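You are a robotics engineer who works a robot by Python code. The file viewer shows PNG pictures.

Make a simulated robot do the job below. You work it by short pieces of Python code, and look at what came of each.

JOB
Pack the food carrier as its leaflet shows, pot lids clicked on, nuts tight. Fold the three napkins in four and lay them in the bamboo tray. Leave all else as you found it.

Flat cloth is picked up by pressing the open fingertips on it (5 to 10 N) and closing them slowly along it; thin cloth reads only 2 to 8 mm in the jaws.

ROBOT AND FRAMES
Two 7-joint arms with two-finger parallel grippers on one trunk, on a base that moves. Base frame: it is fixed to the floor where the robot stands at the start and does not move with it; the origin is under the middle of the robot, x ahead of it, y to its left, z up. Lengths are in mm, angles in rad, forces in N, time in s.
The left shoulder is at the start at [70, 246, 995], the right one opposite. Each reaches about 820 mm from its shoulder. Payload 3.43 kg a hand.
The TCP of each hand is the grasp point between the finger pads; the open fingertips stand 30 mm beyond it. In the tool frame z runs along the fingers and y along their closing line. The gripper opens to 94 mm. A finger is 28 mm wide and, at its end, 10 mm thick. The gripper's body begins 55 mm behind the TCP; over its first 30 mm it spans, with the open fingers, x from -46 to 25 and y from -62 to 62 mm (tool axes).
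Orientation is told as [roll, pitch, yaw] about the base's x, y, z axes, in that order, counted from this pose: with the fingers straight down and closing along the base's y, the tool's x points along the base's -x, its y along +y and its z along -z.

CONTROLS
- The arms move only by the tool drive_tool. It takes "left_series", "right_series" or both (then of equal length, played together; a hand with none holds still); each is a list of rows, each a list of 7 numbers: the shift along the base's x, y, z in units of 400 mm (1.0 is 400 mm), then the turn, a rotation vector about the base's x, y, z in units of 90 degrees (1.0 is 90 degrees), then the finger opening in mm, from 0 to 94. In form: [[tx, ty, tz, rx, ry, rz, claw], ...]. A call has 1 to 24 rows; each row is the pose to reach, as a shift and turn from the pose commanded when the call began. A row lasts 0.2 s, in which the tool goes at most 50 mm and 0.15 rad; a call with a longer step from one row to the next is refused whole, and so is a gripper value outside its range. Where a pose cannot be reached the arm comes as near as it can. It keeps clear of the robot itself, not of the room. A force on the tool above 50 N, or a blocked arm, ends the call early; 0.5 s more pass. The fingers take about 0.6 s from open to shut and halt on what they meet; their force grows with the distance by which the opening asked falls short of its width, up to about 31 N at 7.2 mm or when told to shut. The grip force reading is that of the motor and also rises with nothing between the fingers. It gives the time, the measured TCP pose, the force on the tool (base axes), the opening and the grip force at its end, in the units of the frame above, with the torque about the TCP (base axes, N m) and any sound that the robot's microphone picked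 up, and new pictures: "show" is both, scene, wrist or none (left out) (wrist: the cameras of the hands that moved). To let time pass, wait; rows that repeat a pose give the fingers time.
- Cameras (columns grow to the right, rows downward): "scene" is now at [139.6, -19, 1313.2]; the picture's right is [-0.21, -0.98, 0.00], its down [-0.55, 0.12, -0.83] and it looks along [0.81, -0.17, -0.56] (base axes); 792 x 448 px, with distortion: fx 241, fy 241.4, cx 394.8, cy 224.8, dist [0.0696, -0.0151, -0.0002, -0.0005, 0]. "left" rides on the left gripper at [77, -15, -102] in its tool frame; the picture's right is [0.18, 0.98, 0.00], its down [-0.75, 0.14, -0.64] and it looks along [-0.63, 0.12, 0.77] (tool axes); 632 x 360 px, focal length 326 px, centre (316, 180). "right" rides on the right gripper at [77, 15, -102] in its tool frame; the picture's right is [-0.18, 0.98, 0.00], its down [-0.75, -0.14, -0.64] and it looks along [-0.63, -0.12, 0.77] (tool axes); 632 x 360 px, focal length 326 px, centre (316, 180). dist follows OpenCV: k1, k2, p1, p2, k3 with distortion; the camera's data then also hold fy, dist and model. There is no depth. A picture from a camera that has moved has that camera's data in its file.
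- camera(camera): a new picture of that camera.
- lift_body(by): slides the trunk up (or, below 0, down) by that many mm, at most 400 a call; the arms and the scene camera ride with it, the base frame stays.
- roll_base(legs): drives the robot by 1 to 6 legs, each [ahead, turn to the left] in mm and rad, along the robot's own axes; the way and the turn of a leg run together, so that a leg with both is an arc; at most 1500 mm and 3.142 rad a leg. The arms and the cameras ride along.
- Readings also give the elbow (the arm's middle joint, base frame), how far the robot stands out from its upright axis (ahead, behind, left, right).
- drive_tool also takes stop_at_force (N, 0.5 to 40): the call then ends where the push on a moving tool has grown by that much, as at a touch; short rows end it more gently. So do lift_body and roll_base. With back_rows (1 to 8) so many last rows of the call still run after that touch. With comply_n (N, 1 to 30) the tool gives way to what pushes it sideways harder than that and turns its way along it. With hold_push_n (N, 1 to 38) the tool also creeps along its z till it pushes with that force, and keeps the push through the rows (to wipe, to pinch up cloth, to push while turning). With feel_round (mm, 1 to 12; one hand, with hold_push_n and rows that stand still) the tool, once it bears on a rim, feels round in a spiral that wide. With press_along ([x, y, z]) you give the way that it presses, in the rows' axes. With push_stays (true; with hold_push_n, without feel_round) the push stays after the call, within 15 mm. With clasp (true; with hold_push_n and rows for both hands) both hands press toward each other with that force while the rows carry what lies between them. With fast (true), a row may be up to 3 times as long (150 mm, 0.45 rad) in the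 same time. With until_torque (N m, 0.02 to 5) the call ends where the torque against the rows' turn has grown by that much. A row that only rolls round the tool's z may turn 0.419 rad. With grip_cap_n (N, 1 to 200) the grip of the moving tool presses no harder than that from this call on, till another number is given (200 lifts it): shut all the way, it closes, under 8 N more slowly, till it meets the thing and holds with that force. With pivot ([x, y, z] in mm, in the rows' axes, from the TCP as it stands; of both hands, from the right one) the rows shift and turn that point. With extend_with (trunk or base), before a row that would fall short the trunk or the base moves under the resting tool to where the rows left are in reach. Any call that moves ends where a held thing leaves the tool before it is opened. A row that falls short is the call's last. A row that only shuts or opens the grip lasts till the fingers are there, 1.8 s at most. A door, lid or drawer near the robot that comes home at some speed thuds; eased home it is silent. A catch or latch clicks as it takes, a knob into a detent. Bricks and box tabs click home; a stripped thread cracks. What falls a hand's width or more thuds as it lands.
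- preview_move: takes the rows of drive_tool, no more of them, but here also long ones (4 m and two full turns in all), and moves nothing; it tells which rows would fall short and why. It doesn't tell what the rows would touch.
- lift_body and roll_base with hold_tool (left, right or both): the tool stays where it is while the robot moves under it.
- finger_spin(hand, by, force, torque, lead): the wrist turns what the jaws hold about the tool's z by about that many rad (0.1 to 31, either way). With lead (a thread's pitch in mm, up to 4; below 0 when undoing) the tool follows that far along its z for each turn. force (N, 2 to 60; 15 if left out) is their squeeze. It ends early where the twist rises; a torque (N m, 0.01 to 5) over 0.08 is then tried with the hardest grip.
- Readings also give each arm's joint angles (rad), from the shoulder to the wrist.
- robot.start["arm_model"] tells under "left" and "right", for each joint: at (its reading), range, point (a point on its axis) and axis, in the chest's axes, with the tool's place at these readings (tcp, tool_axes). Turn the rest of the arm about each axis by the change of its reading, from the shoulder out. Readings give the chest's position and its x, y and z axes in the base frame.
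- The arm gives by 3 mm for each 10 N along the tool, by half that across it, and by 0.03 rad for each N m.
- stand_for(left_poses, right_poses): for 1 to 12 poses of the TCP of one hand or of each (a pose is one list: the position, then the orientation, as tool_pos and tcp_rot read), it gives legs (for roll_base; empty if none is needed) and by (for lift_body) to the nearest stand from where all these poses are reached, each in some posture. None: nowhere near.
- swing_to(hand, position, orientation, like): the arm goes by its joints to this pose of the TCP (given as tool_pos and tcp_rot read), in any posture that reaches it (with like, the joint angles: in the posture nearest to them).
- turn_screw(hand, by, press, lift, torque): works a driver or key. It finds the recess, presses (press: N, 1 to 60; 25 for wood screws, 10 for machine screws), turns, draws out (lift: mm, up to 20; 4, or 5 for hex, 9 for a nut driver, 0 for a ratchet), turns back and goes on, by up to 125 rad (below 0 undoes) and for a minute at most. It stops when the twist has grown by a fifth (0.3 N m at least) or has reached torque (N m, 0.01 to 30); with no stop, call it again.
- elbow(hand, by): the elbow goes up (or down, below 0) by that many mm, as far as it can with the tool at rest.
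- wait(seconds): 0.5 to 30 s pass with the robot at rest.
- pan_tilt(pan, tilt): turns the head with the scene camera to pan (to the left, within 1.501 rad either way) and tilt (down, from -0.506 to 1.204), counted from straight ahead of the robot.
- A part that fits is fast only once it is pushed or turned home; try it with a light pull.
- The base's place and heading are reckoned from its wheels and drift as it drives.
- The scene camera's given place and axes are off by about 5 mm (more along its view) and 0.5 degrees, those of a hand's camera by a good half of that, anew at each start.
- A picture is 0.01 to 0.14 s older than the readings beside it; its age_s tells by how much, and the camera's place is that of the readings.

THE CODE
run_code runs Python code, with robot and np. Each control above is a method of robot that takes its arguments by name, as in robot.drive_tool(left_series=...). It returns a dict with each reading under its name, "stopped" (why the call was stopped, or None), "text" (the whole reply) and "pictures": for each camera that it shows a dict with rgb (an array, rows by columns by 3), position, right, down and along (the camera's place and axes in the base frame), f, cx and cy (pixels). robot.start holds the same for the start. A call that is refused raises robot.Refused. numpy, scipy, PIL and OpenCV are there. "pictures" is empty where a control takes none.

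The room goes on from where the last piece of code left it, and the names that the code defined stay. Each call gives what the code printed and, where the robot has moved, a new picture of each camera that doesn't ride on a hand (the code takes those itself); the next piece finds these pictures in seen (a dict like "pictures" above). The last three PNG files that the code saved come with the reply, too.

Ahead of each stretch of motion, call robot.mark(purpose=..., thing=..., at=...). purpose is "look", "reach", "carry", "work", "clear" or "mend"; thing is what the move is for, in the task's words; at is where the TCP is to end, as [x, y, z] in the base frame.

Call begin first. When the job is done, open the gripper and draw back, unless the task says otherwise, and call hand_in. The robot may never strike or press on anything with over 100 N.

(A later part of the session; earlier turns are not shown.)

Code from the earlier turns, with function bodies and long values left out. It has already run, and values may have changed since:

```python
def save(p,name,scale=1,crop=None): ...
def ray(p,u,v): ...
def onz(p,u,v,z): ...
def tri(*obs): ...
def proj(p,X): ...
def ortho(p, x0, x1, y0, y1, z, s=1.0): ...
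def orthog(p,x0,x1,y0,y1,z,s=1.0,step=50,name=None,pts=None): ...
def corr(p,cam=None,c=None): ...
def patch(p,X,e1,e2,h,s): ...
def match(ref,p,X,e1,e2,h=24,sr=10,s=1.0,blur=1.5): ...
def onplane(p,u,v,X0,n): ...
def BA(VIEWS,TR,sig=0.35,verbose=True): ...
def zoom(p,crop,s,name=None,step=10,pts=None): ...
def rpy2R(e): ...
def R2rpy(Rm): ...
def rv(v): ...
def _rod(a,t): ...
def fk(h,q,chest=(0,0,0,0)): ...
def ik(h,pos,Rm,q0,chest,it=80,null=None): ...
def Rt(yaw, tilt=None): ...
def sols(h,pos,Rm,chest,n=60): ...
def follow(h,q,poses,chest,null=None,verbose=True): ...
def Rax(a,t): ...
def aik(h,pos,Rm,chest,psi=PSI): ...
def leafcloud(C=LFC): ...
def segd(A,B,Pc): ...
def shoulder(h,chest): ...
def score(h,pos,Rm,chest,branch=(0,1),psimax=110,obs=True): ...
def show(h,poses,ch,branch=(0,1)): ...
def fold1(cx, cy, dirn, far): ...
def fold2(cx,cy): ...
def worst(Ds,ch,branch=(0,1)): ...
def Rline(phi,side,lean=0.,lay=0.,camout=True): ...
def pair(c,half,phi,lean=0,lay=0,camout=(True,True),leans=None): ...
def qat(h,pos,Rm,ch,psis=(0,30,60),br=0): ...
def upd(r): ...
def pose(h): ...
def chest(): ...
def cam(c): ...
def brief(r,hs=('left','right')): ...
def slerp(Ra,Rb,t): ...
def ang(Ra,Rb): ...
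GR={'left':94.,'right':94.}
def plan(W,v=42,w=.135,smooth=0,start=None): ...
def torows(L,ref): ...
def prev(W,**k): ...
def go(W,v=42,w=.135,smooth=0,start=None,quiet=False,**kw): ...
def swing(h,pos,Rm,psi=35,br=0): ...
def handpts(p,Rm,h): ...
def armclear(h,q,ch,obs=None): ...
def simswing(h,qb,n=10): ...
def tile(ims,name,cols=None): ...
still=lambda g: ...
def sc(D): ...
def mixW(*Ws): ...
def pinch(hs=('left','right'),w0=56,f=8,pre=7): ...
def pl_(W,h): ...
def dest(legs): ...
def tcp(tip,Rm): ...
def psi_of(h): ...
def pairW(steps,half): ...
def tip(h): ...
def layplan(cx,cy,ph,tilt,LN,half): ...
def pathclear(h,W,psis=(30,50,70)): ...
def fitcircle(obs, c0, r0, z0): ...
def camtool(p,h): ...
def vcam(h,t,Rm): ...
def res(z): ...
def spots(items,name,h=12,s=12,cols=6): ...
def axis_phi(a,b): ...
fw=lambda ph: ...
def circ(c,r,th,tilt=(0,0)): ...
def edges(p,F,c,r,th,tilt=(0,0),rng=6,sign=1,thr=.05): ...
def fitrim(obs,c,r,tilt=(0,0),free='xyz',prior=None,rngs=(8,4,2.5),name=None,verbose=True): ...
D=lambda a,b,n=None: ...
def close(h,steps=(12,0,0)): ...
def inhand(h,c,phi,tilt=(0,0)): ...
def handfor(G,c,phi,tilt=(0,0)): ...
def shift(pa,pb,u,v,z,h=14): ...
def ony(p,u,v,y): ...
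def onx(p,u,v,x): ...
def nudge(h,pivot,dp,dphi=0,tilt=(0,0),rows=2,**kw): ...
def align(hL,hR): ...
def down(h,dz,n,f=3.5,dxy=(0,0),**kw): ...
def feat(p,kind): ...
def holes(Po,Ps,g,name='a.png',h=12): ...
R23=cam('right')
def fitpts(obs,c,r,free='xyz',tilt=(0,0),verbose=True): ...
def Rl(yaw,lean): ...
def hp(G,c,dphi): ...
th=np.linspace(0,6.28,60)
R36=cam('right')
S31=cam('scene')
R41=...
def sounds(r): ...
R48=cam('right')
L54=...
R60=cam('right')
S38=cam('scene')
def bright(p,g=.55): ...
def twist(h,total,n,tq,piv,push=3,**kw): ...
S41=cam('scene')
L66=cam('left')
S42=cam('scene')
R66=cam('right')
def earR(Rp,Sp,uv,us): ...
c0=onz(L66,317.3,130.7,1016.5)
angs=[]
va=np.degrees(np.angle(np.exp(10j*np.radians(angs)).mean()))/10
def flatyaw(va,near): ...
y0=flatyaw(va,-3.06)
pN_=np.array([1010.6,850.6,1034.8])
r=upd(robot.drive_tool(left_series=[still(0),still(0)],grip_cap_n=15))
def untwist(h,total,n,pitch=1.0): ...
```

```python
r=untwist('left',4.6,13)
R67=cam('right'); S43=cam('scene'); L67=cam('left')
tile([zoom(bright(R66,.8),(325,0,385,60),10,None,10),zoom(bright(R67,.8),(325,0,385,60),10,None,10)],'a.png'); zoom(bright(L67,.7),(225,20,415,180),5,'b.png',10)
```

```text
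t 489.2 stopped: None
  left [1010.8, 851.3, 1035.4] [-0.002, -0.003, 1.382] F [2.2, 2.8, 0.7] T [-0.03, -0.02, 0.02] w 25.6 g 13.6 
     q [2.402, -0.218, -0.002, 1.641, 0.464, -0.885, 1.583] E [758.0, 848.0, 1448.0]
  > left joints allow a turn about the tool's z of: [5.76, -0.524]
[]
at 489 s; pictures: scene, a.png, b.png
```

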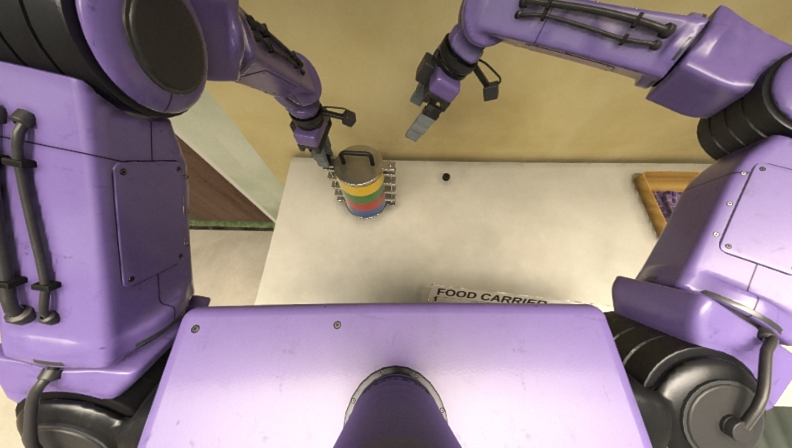

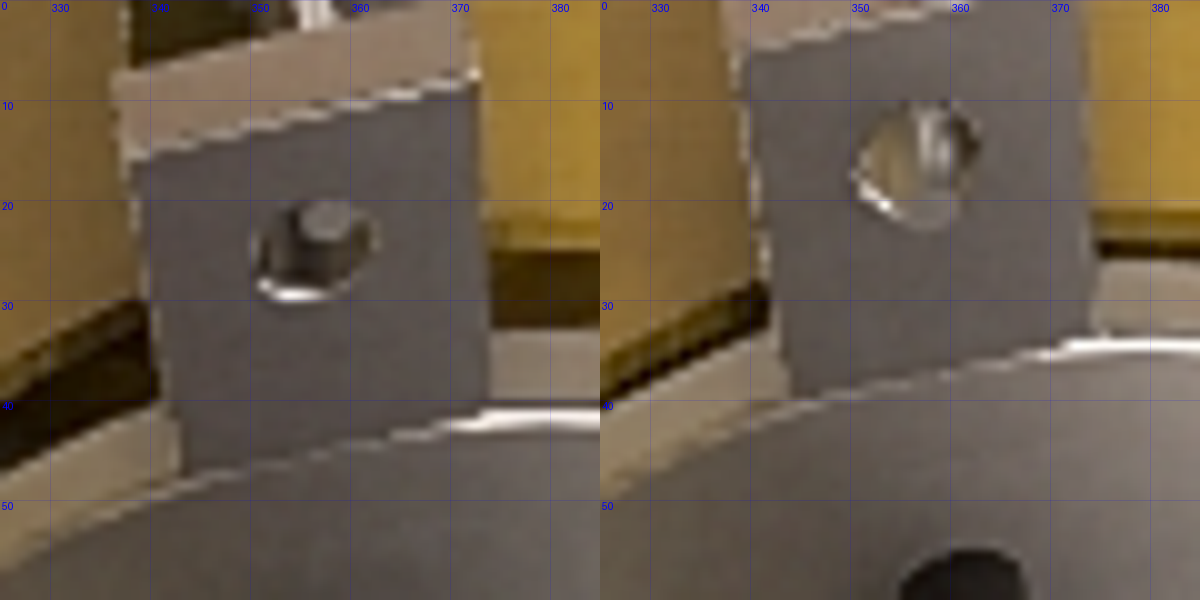

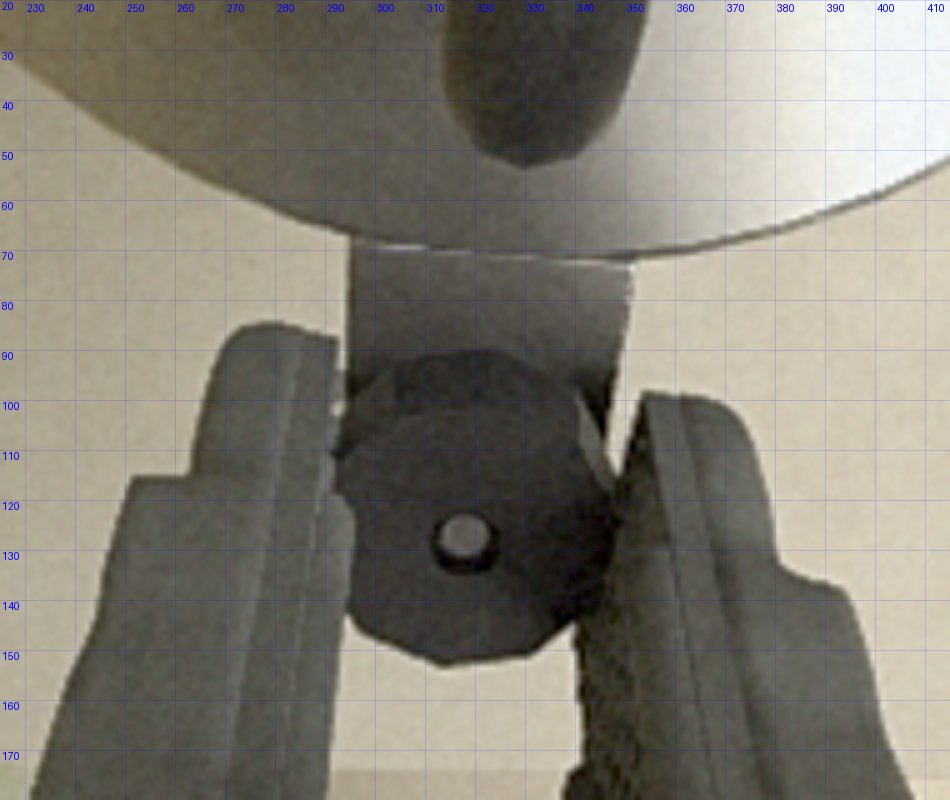

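```python
def regrip(h,total,n,g=34,dxy=(0,0)):
    """open, roll by total (positive = counter-clockwise from above), shut"""
    sh=[dxy[0]/400,dxy[1]/400,0]
    rows=[still(g)]+[sh+[0,0,total*(i+1)/n/(np.pi/2),float(g)] for i in range(n)]+[sh+[0,0,total/(np.pi/2),0.]]*2
    r=upd(robot.drive_tool(**{h+'_series':rows})); GR[h]=0; brief(r,[h]); return r
r=regrip('left',-np.pi,8)
r=untwist('left',3.3,9)
R68=cam('right'); S44=cam('scene'); L68=cam('left')
tile([zoom(bright(R60,.8),(325,0,385,60),10,None,10),zoom(bright(R68,.8),(325,0,385,60),10,None,10)],'a.png'); zoom(bright(L68,.7),(225,20,415,180),5,'b.png',10); zoom(S44,(290,110,410,230),7,'c.png',10)
```

```text
t 492.6 stopped: None
  left [1010.5, 850.4, 1035.4] [-0.003, 0.0, -1.765] F [-0.3, -0.2, 0.1] T [0.0, 0.02, 0.05] w 25.5 g 14.6 
     q [2.231, 0.387, 0.546, 1.635, -0.553, -1.103, -0.803] E [776.0, 1006.0, 1407.0]
  > left joints allow a turn about the tool's z of: [2.618, -3.665]
t 495.0 stopped: None
  left [1010.4, 851.2, 1035.9] [-0.002, -0.003, 1.539] F [-0.1, 2.8, 0.6] T [0.0, 0.0, 0.0] w 25.5 g 14.5 
     q [2.403, -0.216, 0.002, 1.641, 0.457, -0.887, 1.747] E [758.0, 849.0, 1448.0]
  > left joints allow a turn about the tool's z of: [5.934, -0.524]
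[]
at 495 s; pictures: scene, a.png, b.png, c.png
```

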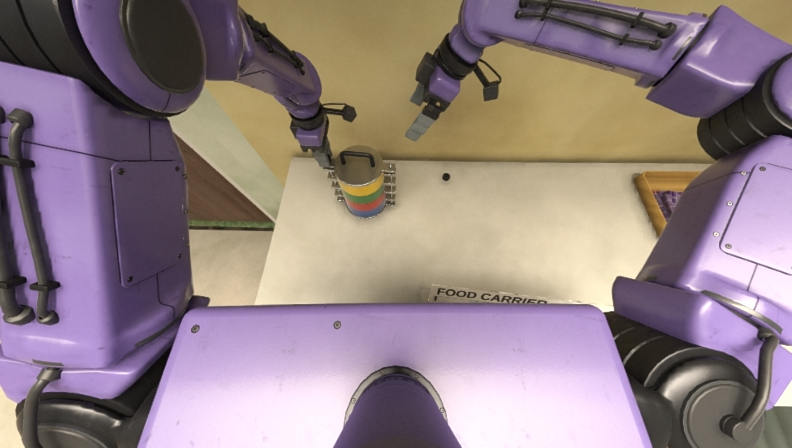

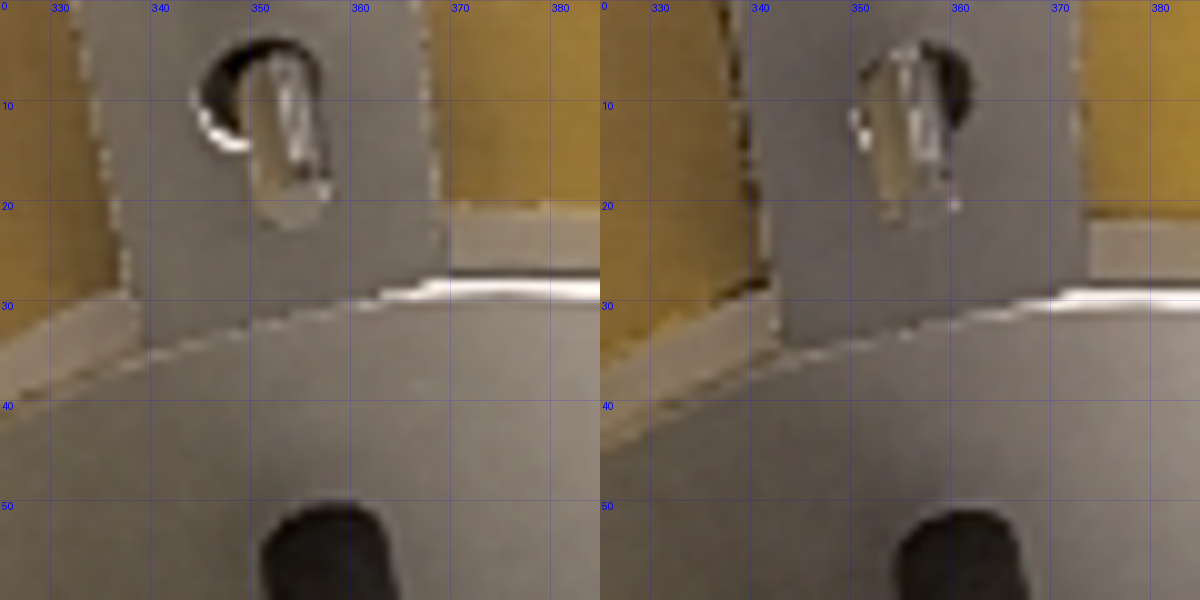

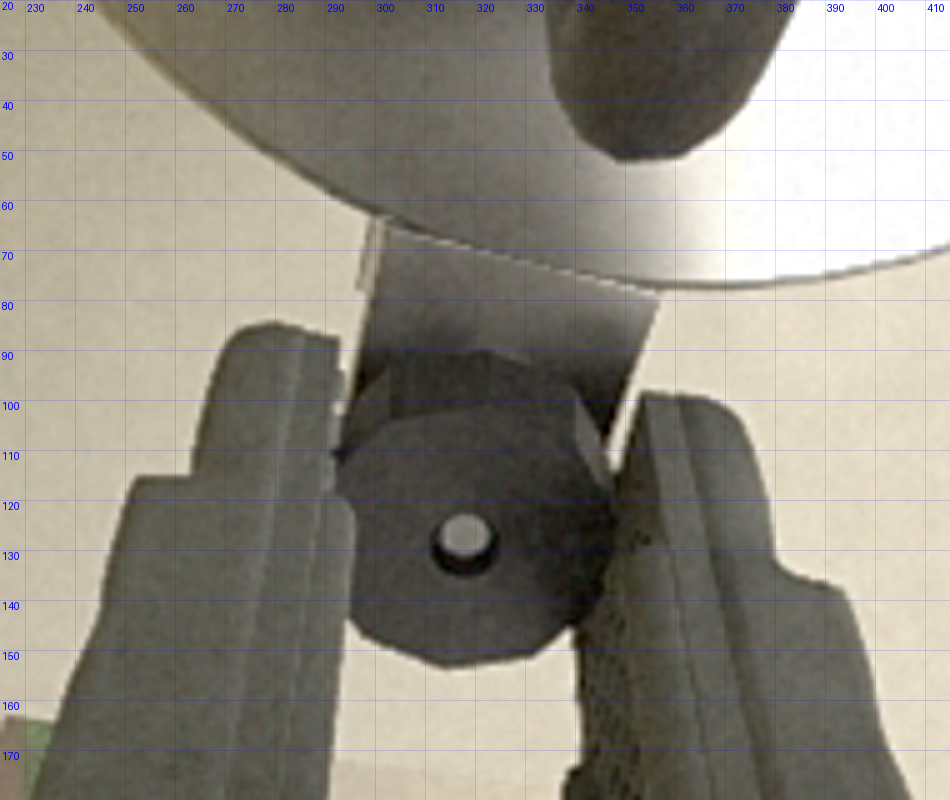

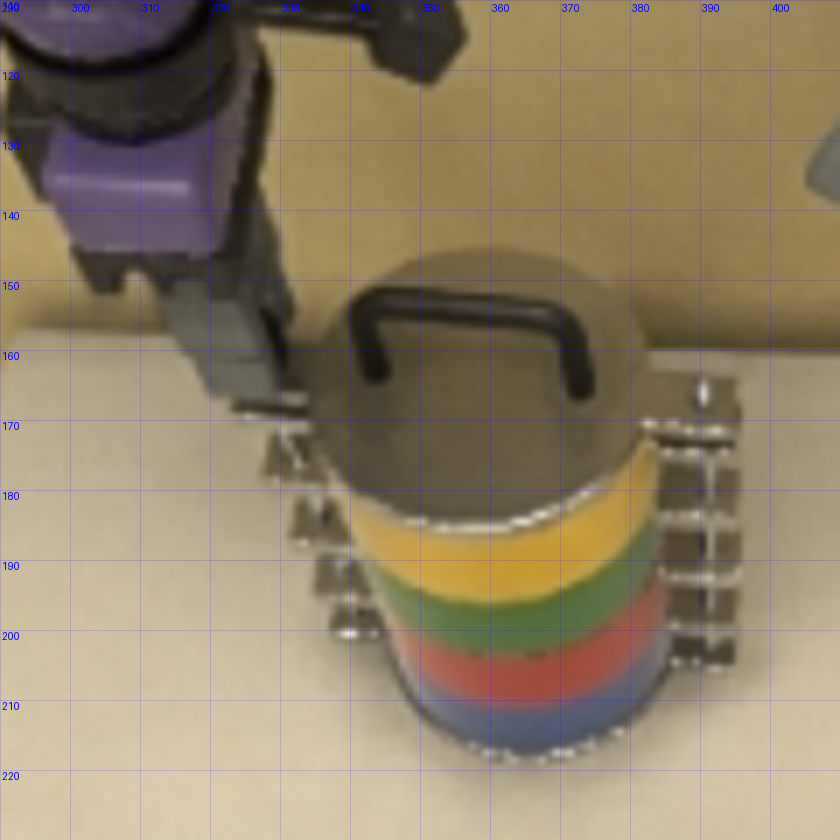

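```python
n1=np.array([1097,478,817.]); its=[]
for nm,p in (('R23',R23),('R36',R36),('R48',R48),('L54',L54),('R41',R41),('S31',S31)):
    u,v=proj(p,n1)[0]; its.append((nm,bright(p,.5),u,v)); print(nm,round(u,1),round(v,1))
spots(its,'a.png',h=26,s=9,cols=3)
```

```text
R23 578.6 200.0
R36 96.1 94.1
R48 114.9 125.2
L54 64.0 94.3
R41 138.6 168.6
S31 446.6 176.0
at 495 s; pictures: a.png
```

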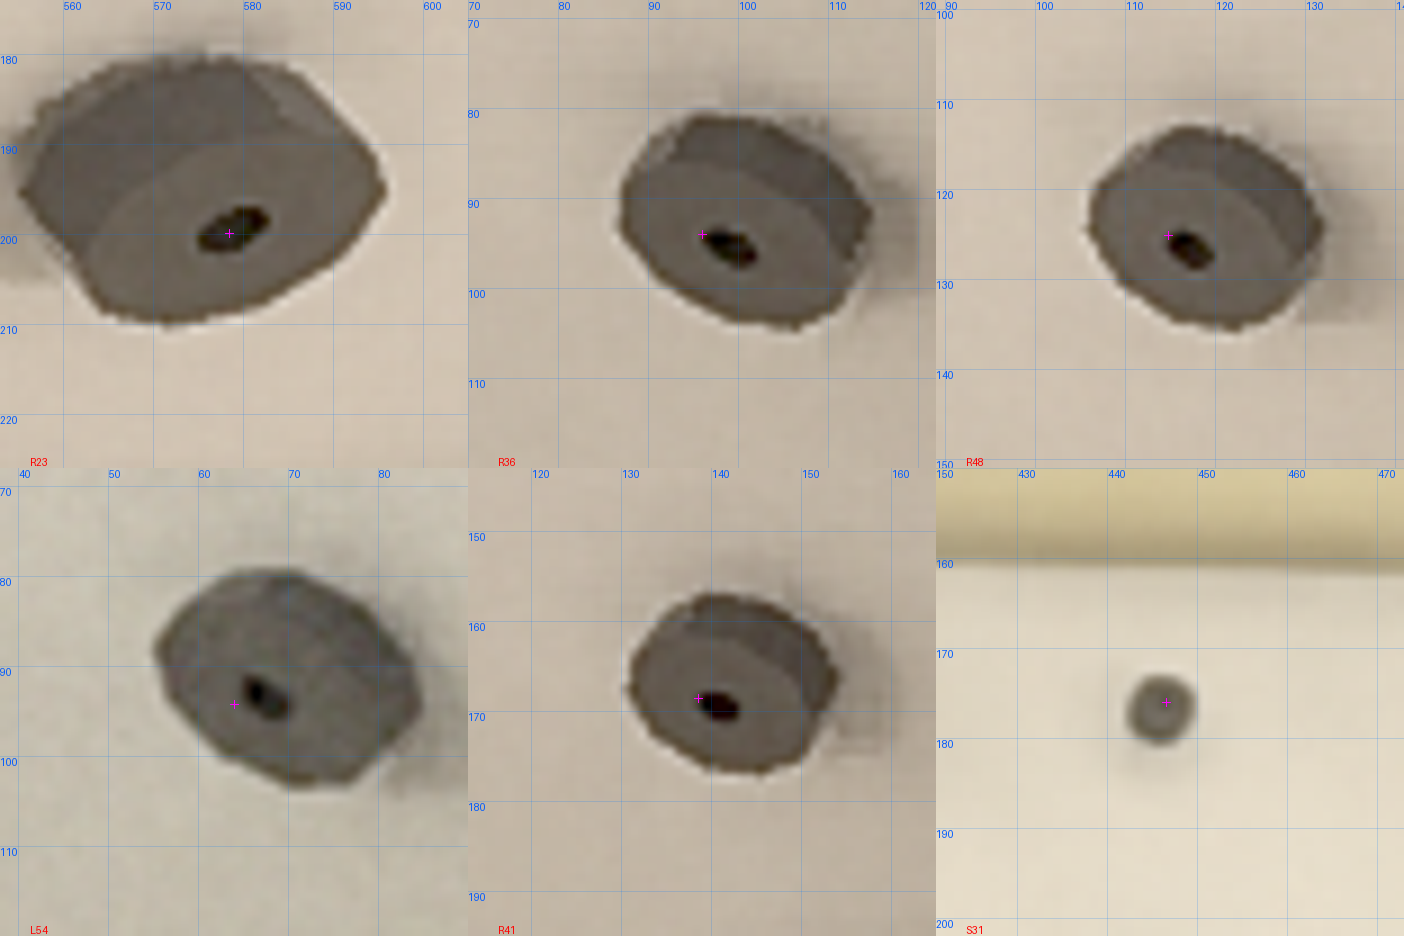

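```python
nn=tri((R23,579,199.4),(R36,99.2,95.5),(R48,117.3,126.6),(R41,141,169.5),(L54,67.6,93.6),(S31,446.2,176.1)); print(nn)
n1=nn[0]; gn=np.array([n1[0],n1[1],835.])
tl,Rl_=pose('left'); tr,Rr_=pose('right'); RN=Rt(1.5)
WW={'left':[(tl,Rl_,36,2),(tl+[0,4,40],Rl_,38),(tl+[-5,60,62],Rt(1.15),38),(np.array([990,985,1105.]),Rt(.6),38),(np.array([988,995,1105.]),Rt(.5),38)],
    'right':[(tr+[10,-20,-35],slerp(Rr_,RN,.12),85),(tr+[20,-42,-75],slerp(Rr_,RN,.3),70),(np.array([1068,525,1000.]),slerp(Rr_,RN,.7),55),(gn+[-3,3,65],RN,42),(gn+[0,0,28],RN,42)]}
if prev(WW):
    robot.mark(purpose='reach',thing='second nut',at=gn.tolist())
    go(WW,smooth=0)
    R69=cam('right'); S45=cam('scene'); L69=cam('left'); u,v=proj(R69,n1)[0]; print(u,v)
    zoom(bright(R69),(int(u)-45,int(v)-50,int(u)+45,int(v)+40),11,'a.png',10); zoom(S45,(290,110,410,230),7,'b.png',10)
```

```text
(array([1098.99,  479.39,  815.28]), [0.7, 1.4, 1.2, 1.1, 2.3, 1.1])
preview 13 rows: every row is in reach
t 498.3 stopped: None
  left [987.8, 993.8, 1105.2] [0.002, 0.002, 0.497] F [0.0, -0.1, -0.2] T [0.01, 0.02, 0.02] w 36.5 g 0.1 
     q [2.611, 0.244, -0.044, 1.721, 0.033, -1.038, 0.759] E [712.0, 982.0, 1485.0]
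  right [1098.6, 478.4, 862.5] [0.0, 0.0, 1.499] F [0.2, -0.4, -0.2] T [0.02, 0.02, 0.02] w 42.0 g 0.1 
     q [1.473, 0.304, 0.979, 0.887, -0.885, -1.22, -0.639] E [831.0, 356.0, 1214.0]
  > left joints allow a turn about the tool's z of: [4.538, -2.793]
  > right joints allow a turn about the tool's z of: [4.189, -2.443]
315.44580035179115 113.13963496829318
at 498 s; pictures: scene, a.png, b.png
```

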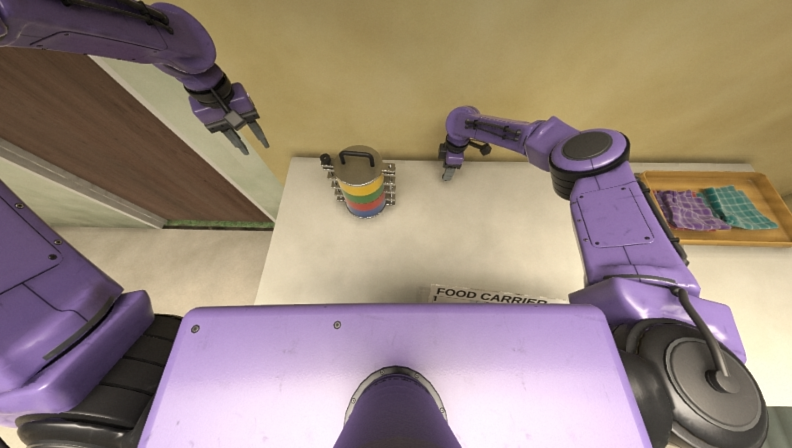

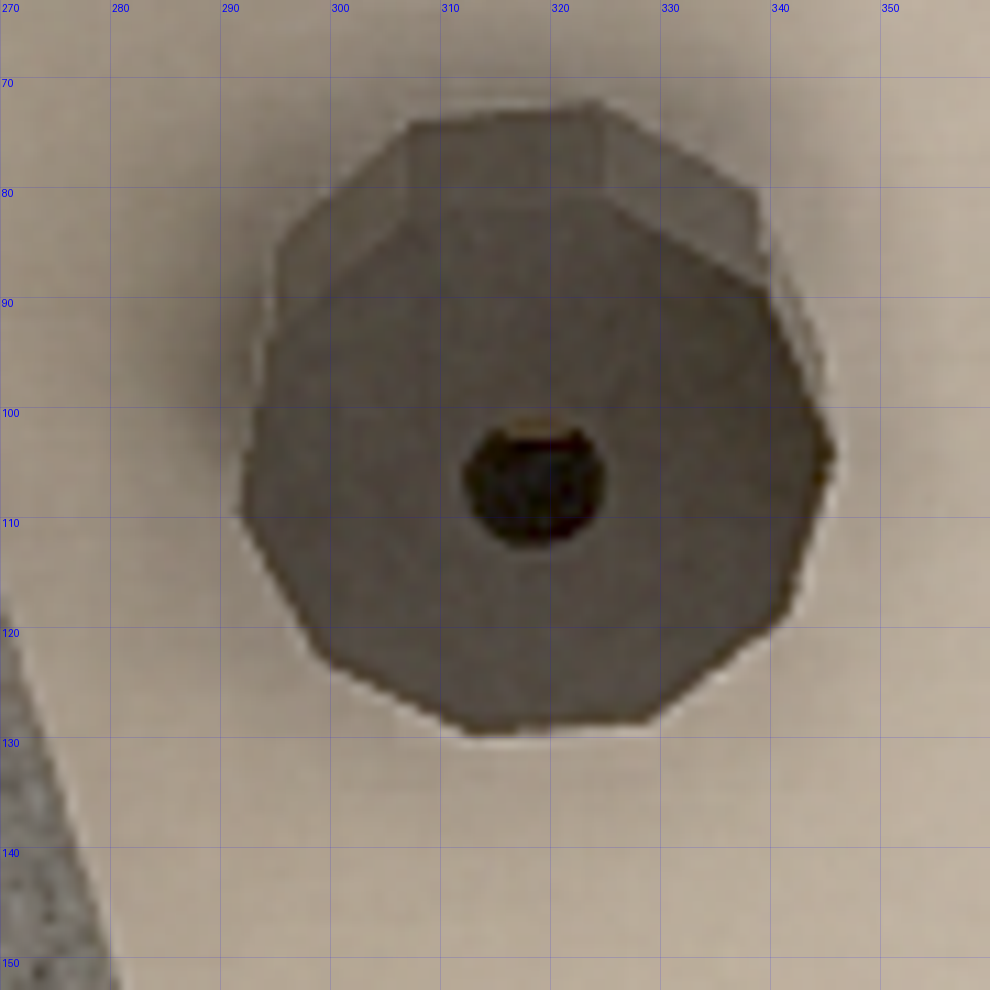

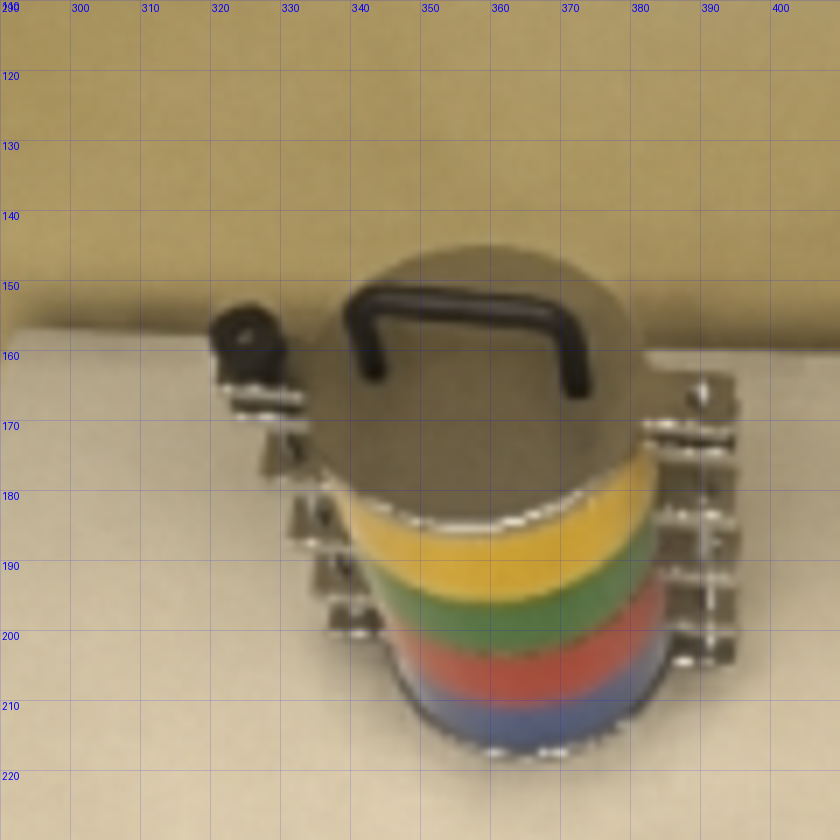

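```python
c0=onz(R69,318.6,106.8,817.3); print(c0); angs=[]
for P in [(291.7,109.5),(299,122.5),(313,130),(329,128.7),(341.3,119),(346,104),(339.5,89.5),(325,81.3),(307,83.5)]:
    X=onz(R69,*P,817.3)-c0; angs.append(np.degrees(np.arctan2(X[1],X[0]))); print(np.round(np.linalg.norm(X),1),round(angs[-1]),end='; ')
va=np.degrees(np.angle(np.exp(10j*np.radians(angs)).mean()))/10; y0=flatyaw(va,1.6); print(va,y0)
RN=Rt(y0); gn=np.r_[(c0-1.6*RN[:,1])[:2],835.]
go({'right':[(gn+[0,0,12],RN,40,2),(gn,RN,38,2)]})
r=upd(robot.drive_tool(right_series=[still(0),still(0)],grip_cap_n=20)); GR['right']=0; brief(r,['right'])
R70=cam('right'); zoom(bright(R70),(265,80,375,180),9,'a.png',10)
for y in (1.5,2.5,3.0,3.5):
    print(y,np.round(qat('right',[997,677,1045],Rt(y),chest(),(40,))[0],2))
```

```text
[1096.3  475.3  817.3]
13.6 -8; 13.5 27; 13.7 64; 13.8 99; 13.6 135; 13.7 172; 13.6 -152; 13.6 -117; 13.4 -80; -8.36915951280171 1.7388862030308814
t 499.7 stopped: None
  right [1098.5, 476.1, 835.1] [0.003, 0.0, 1.737] F [0.2, -0.6, 0.0] T [0.06, 0.02, 0.0] w 39.0 g 0.1 
     q [1.393, 0.267, 1.002, 0.784, -0.901, -1.203, -0.927] E [829.0, 367.0, 1192.0]
  > right joints allow a turn about the tool's z of: [4.189, -2.094]
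t 500.7 stopped: None
  right [1098.5, 476.2, 835.2] [0.003, 0.0, 1.737] F [0.2, -0.7, 0.6] T [0.07, 0.0, 0.01] w 26.8 g 17.7 
     q [1.395, 0.267, 1.002, 0.784, -0.901, -1.203, -0.925] E [829.0, 367.0, 1192.0]
  > right joints allow a turn about the tool's z of: [4.189, -2.094]
1.5 [ 2.08  0.01  0.82  1.39 -0.49 -1.24 -0.17]
2.5 [ 2.08  0.01  0.82  1.39 -0.49 -1.24 -1.17]
3.0 [ 2.08  0.01  0.82  1.39 -0.49 -1.24 -1.67]
3.5 [ 2.08  0.01  0.82  1.39 -0.49 -1.24 -2.17]
at 501 s; pictures: scene, a.png
```

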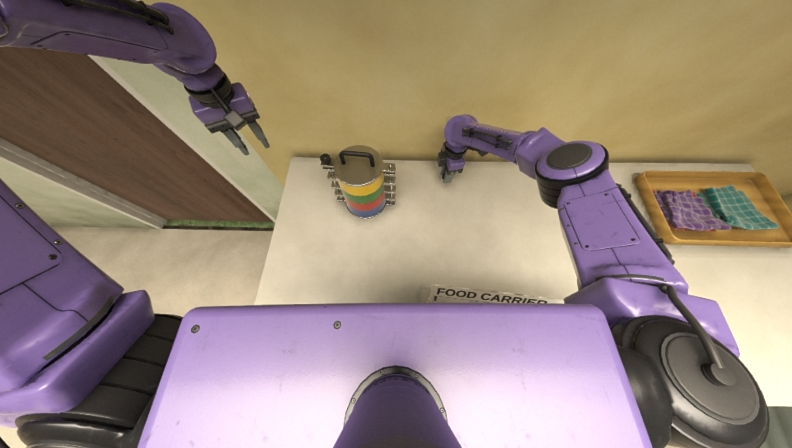

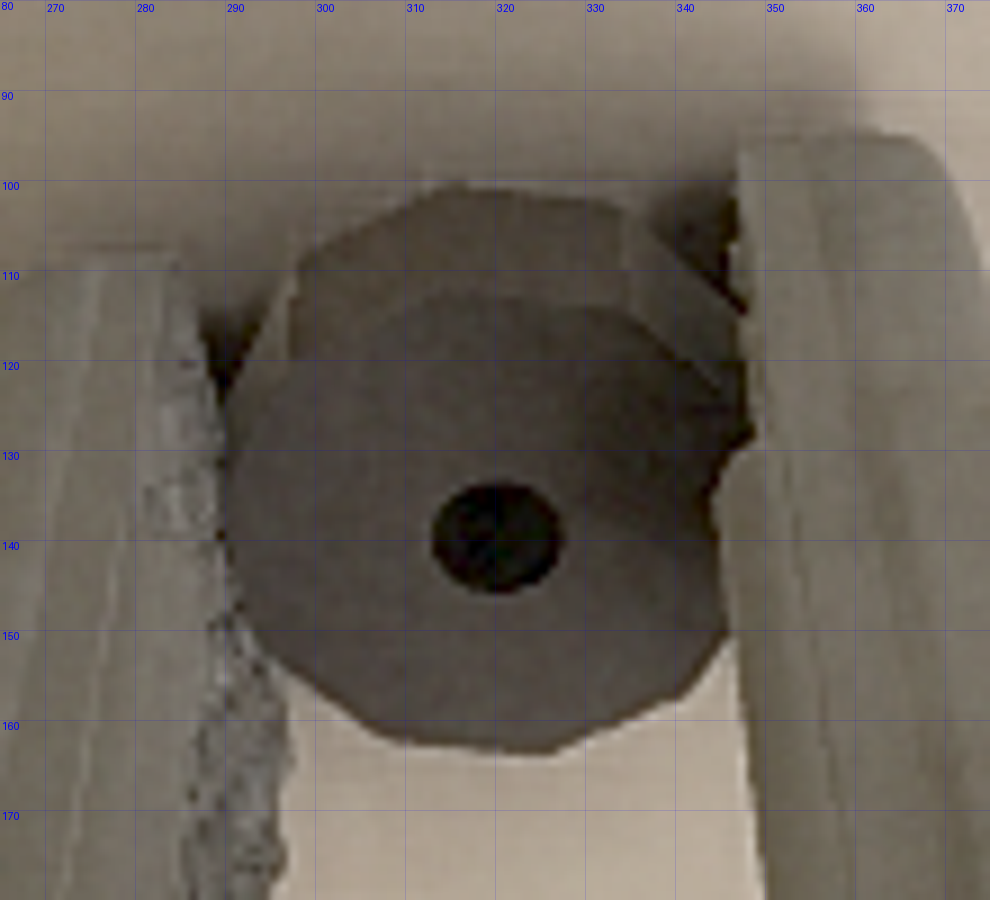

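```python
cN=onz(R70,320.3,139.7,817.3); G7=inhand('right',cN,0.); print(G7[0])
rr=tri((R68,356.6,20.0),(S45,390.3,163.4)); print(rr)
rodR=np.array([996.3,676.3,1013.6]); dY=2.85-1.737
pts=[(cN+[-3,3,25],0.02,2),(np.array([1055,530,945.]),.35,1),(np.array([1020,600,1055.]),.75,1),(rodR+[3,-15,62],dY-.08,1),(rodR+[0,0,17.3+33],dY,2)]
W={'right':[handfor(G7,c,d)+(0,n) for c,d,n in pts]}
if prev(W,v=40,w=.14):
    robot.mark(purpose='carry',thing='second nut onto the right rod',at=handfor(G7,rodR+[0,0,7],dY)[0].tolist())
    go(W,v=40,w=.14)
    R71=cam('right'); S46=cam('scene'); print(proj(R71,rodR))
    zoom(bright(R71,.7),(265,50,375,180),8,'a.png',10,pts=proj(R71,rodR)); zoom(S46,(365,125,420,185),14,'b.png',5)
```

```text
[ 1.23  2.45 17.91]
(array([ 996.27,  676.55, 1013.76]), [0.4, 0.4])
preview 15 rows: every row is in reach
t 504.3 stopped: None
  right [995.4, 679.0, 1082.1] [-0.002, -0.002, 2.852] F [0.3, -1.2, -0.2] T [0.14, 0.03, 0.01] w 26.8 g 17.9 
     q [1.836, 0.195, 1.267, 1.395, -0.768, -1.649, -1.218] E [831.0, 391.0, 1327.0]
  > right joints allow a turn about the tool's z of: [4.189, -2.443]
[[319.17  88.84]]
at 504 s; pictures: scene, a.png, b.png
```

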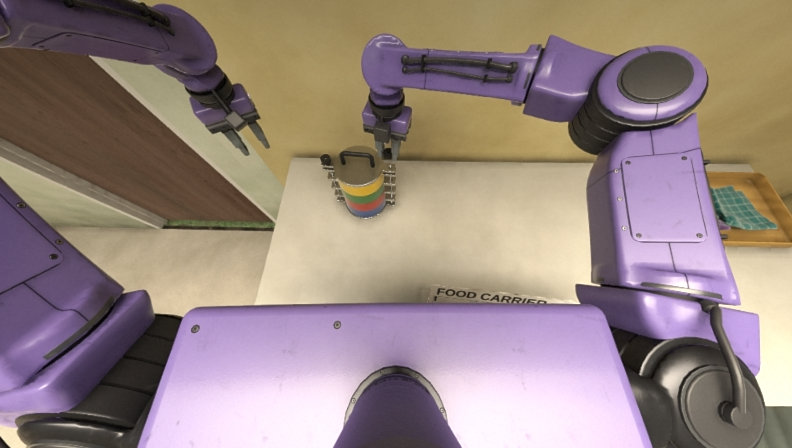

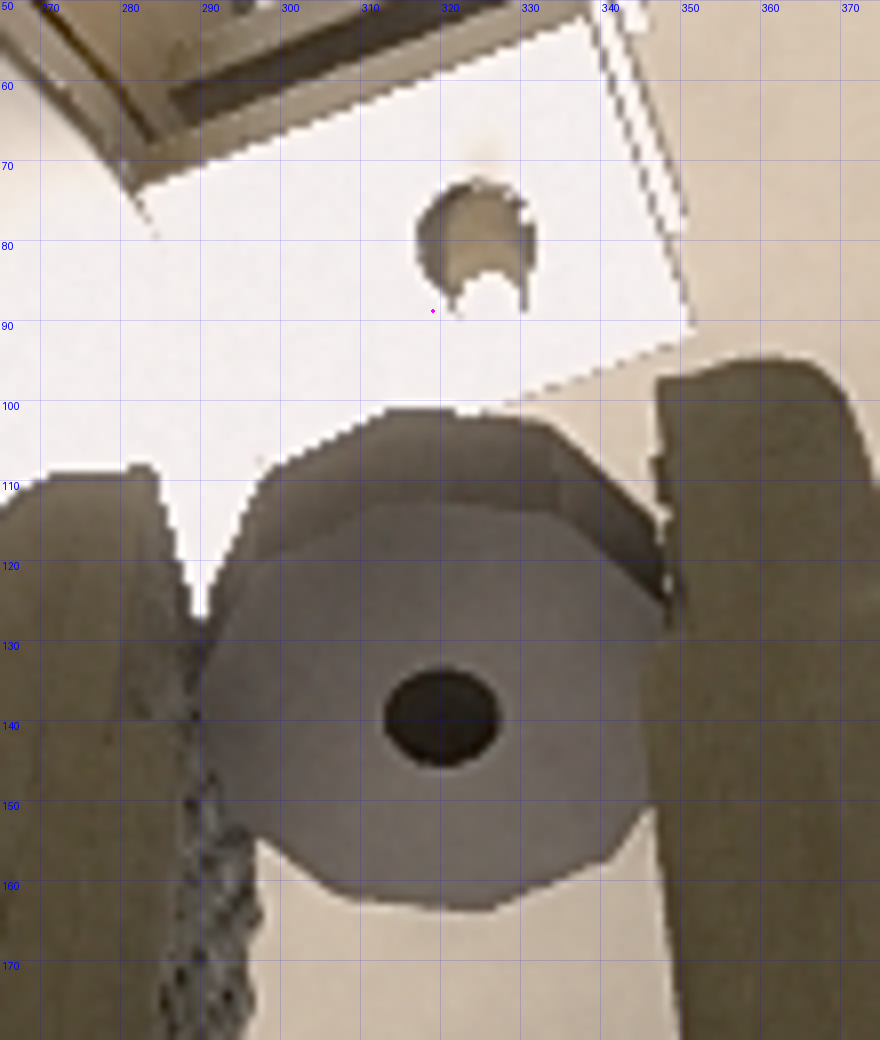

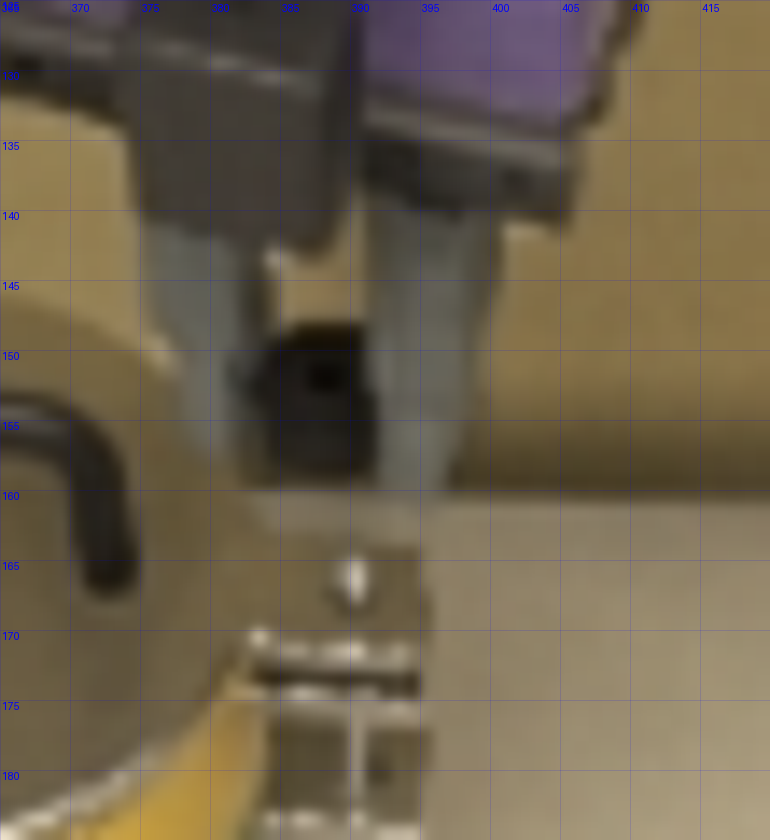

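```python
nh=tri((R71,320.3,139.7),(S46,388.2,151.9)); rt=tri((R71,326.0,88.2),(S46,390.1,163.5)); print(nh,rt,rt[0]-nh[0])
t,Rm=pose('right'); m=t+Rm@G7[0]; print('model',m)
for z in (1013,1014,1015): print(z,onz(R71,326.0,88.2,z)-m)
print('base',onz(R71,325.5,77.3,1000)-m)
```

```text
(array([ 994.39,  679.44, 1062.17]), [2.5, 2.5]) (array([ 995.9 ,  675.12, 1015.43]), [2.7, 2.7]) [  1.51  -4.32 -46.73]
model [ 995.85  676.35 1064.19]
1013 [ -1.17  -3.52 -51.19]
1014 [ -0.76  -3.69 -50.19]
1015 [ -0.34  -3.87 -49.19]
base [ -0.33  -3.86 -64.19]
at 504 s; pictures: none, as the robot has not moved
```

```python
nudge('right',t,[-.5,-3.8,-25],0)
R72=cam('right'); t,Rm=pose('right'); m=t+Rm@G7[0]; print('model',m)
zoom(bright(R72,.8),(265,50,375,180),7,'a.png',10,pts=np.r_[proj(R72,circ(np.r_[m[:2],1000],3,th[::3],(0,0)))])
```

```text
t 505.4 stopped: None
  right [994.9, 675.2, 1056.6] [-0.002, -0.002, 2.852] F [-0.3, -0.4, 0.0] T [0.05, -0.05, 0.01] w 26.8 g 18.3 
     q [1.803, 0.202, 1.239, 1.407, -0.819, -1.593, -1.236] E [834.0, 389.0, 1317.0]
  > right joints allow a turn about the tool's z of: [4.363, -2.094]
model [ 995.35  672.55 1038.69]
at 505 s; pictures: scene, a.png
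```

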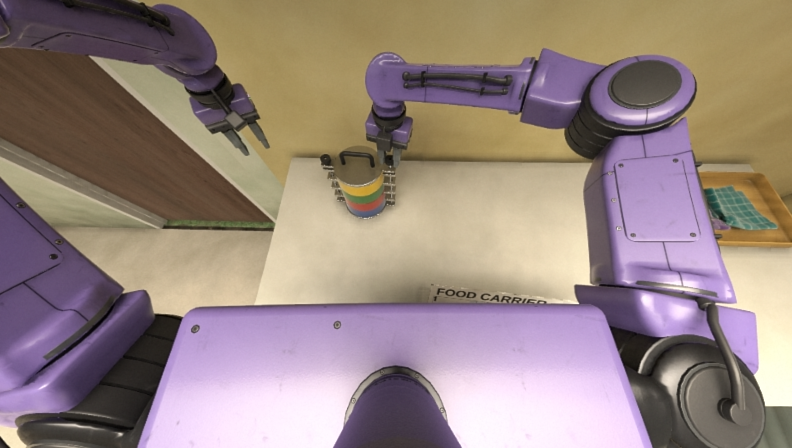

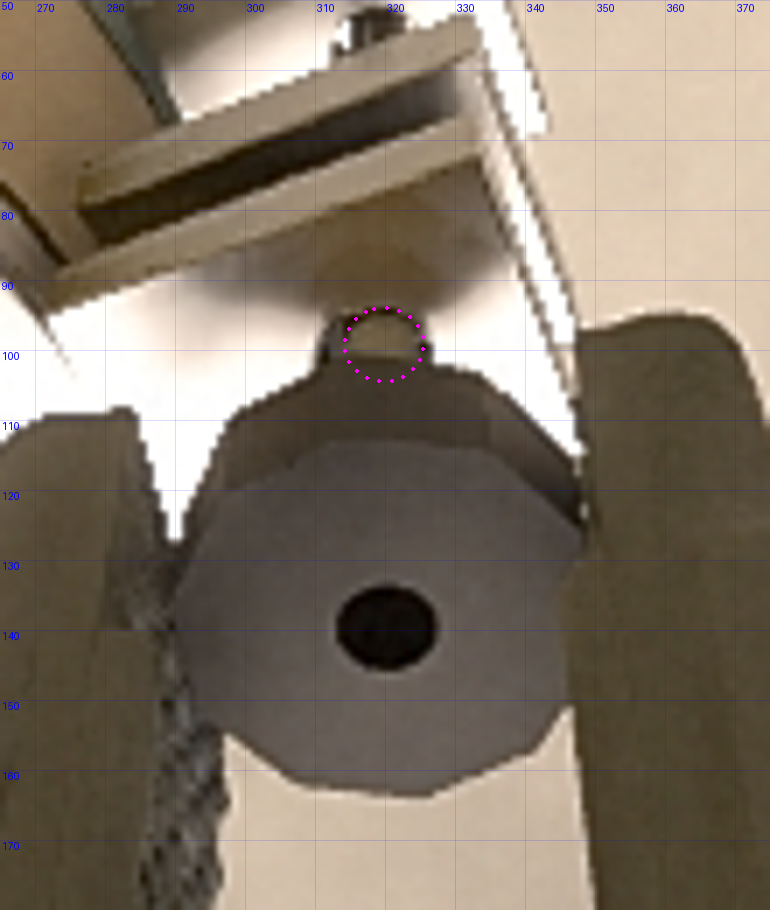

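```python
r=down('right',21,10,f=3.5); sounds(r)
t,Rm=pose('right'); print('nut top',t+Rm@G7[0])
R73=cam('right'); zoom(bright(R73,.8),(265,50,375,180),6,'a.png',10)
print(robot.preview_move(right_series=[[0,0,0,0,0,-3.7*(i+1)/12/(np.pi/2),0.] for i in range(12)])['text'])
```

```text
t 507.1 stopped: stopped in row 6 (right hand): the force on the tool changed by as much as was asked; the commanded pose now lies on the row's line, as far along as the tool got
  right [995.0, 675.2, 1050.2] [0.0, -0.002, 2.852] F [-0.4, -0.5, 0.5] T [0.04, -0.08, 0.02] w 26.8 g 17.5 
     q [1.778, 0.204, 1.25, 1.405, -0.843, -1.593, -1.23] E [835.0, 388.0, 1311.0]
  > right joints allow a turn about the tool's z of: [4.363, -2.094]
  > stopped in row 6 (right hand): the force on the tool changed by as much as was asked; the commanded pose now lies on the row's line, as far along as the tool got
[]
nut top [ 995.44  672.51 1032.29]
every row is in reach
at 507 s; pictures: scene, a.png
```

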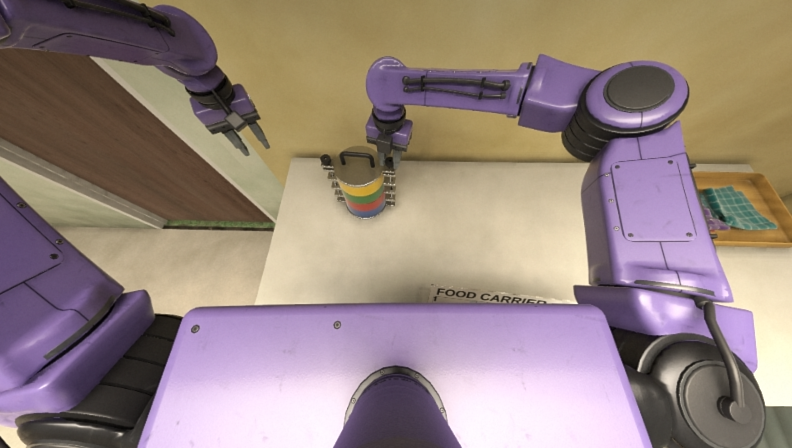

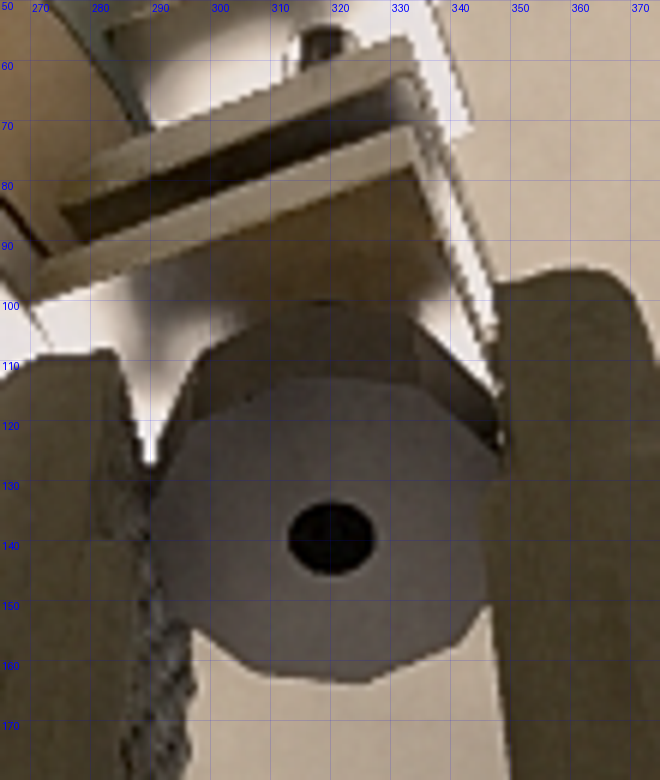

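```python
r=upd(robot.drive_tool(right_series=[still(0)]*6,hold_push_n=6,feel_round=2)); brief(r,['right']); print(r['text'][-400:])
t,Rm=pose('right'); print('nut top',t+Rm@G7[0])
R74=cam('right'); S47=cam('scene'); zoom(bright(R74,.8),(265,50,375,180),6,'a.png',10)
```

```text
t 512.4 stopped: stopped in row 6 (right hand): it sank and bears again, or is held from two sides; the commanded pose is now the measured one
  right [997.1, 674.3, 1039.5] [0.002, -0.002, 2.852] F [-2.7, -0.6, 0.4] T [-0.04, 0.02, 0.03] w 26.6 g 17.0 
     q [1.768, 0.194, 1.23, 1.389, -0.853, -1.569, -1.25] E [836.0, 391.0, 1307.0]
  > right joints allow a turn about the tool's z of: [4.363, -1.92]
  > the right tool went since the first touch: [2.2, -0.9, -10.7]
  > stopped in row 6 (right hand): it sank and bears again, or is held from two sides; the commanded pose is now the measured one
]
trunk travel left (down, up): [-840.0, 0.0]
robot x, y, heading: [479.1, 660.0, 0.009]
stands out: [620.0, 270.0, 380.0, 350.0]
chest position: [476.8, 662.2, 1260.1]
chest axes: [[1.0, 0.0096, 0.0003], [-0.0096, 1.0, 0.0], [-0.0003, 0.0, 1.0]]
head pan, tilt: [0.0, 1.15]
stopped in row 6 (right hand): it sank and bears again, or is held from two sides; the commanded pose is now the measured one
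nut top [ 997.53  671.58 1021.6 ]
at 512 s; pictures: scene, a.png
```

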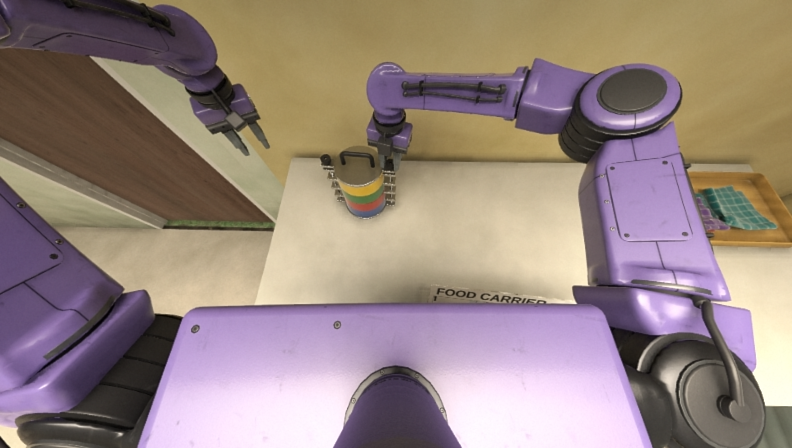

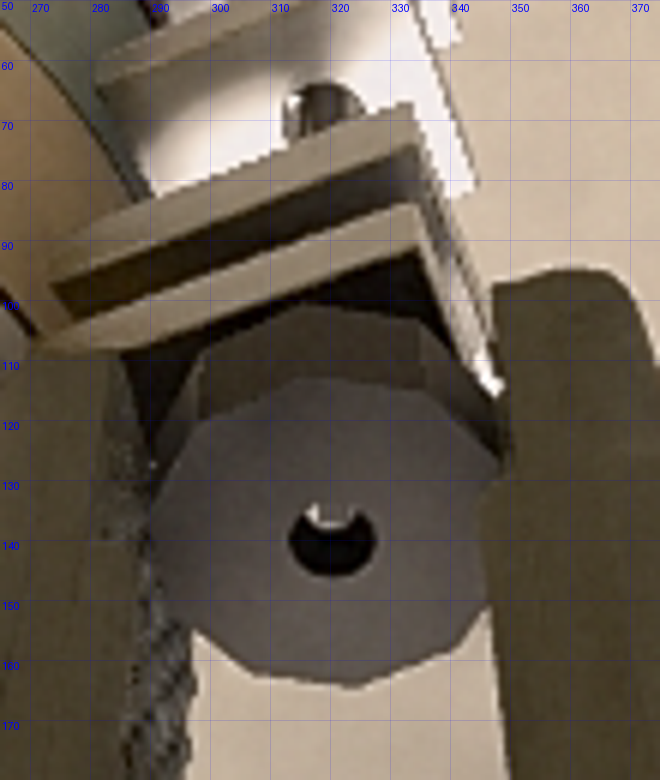

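```python
t,Rm=pose('right'); piv=Rm@np.array([0.6,0.3,18]); print(piv)
robot.mark(purpose='work',thing='second nut, screw tight',at=[float(t[0]),float(t[1]),float(t[2]-3)])
rows=[[-.5/400,0,0,0,0,-3.7*(i+1)/12/(np.pi/2),0.] for i in range(12)]
r=upd(robot.drive_tool(right_series=rows,until_torque=.25,pivot=[float(x) for x in piv],hold_push_n=3)); brief(r,['right']); sounds(r)
R75=cam('right'); S48=cam('scene'); zoom(bright(R75,.8),(225,30,415,190),5,'a.png',10); zoom(S48,(300,110,420,230),7,'b.png',10)
```

```text
[  0.44  -0.48 -18.  ]
t 515.5 stopped: None
  right [997.0, 674.5, 1038.9] [0.0, 0.003, -0.854] F [-2.8, 0.9, 2.8] T [0.21, 0.02, 0.03] w 26.6 g 17.5 
     q [2.288, -0.293, 0.438, 1.391, 0.087, -1.026, 1.761] E [773.0, 514.0, 1420.0]
  > right joints allow a turn about the tool's z of: [0.0, -5.585]
[]
at 516 s; pictures: scene, a.png, b.png
```

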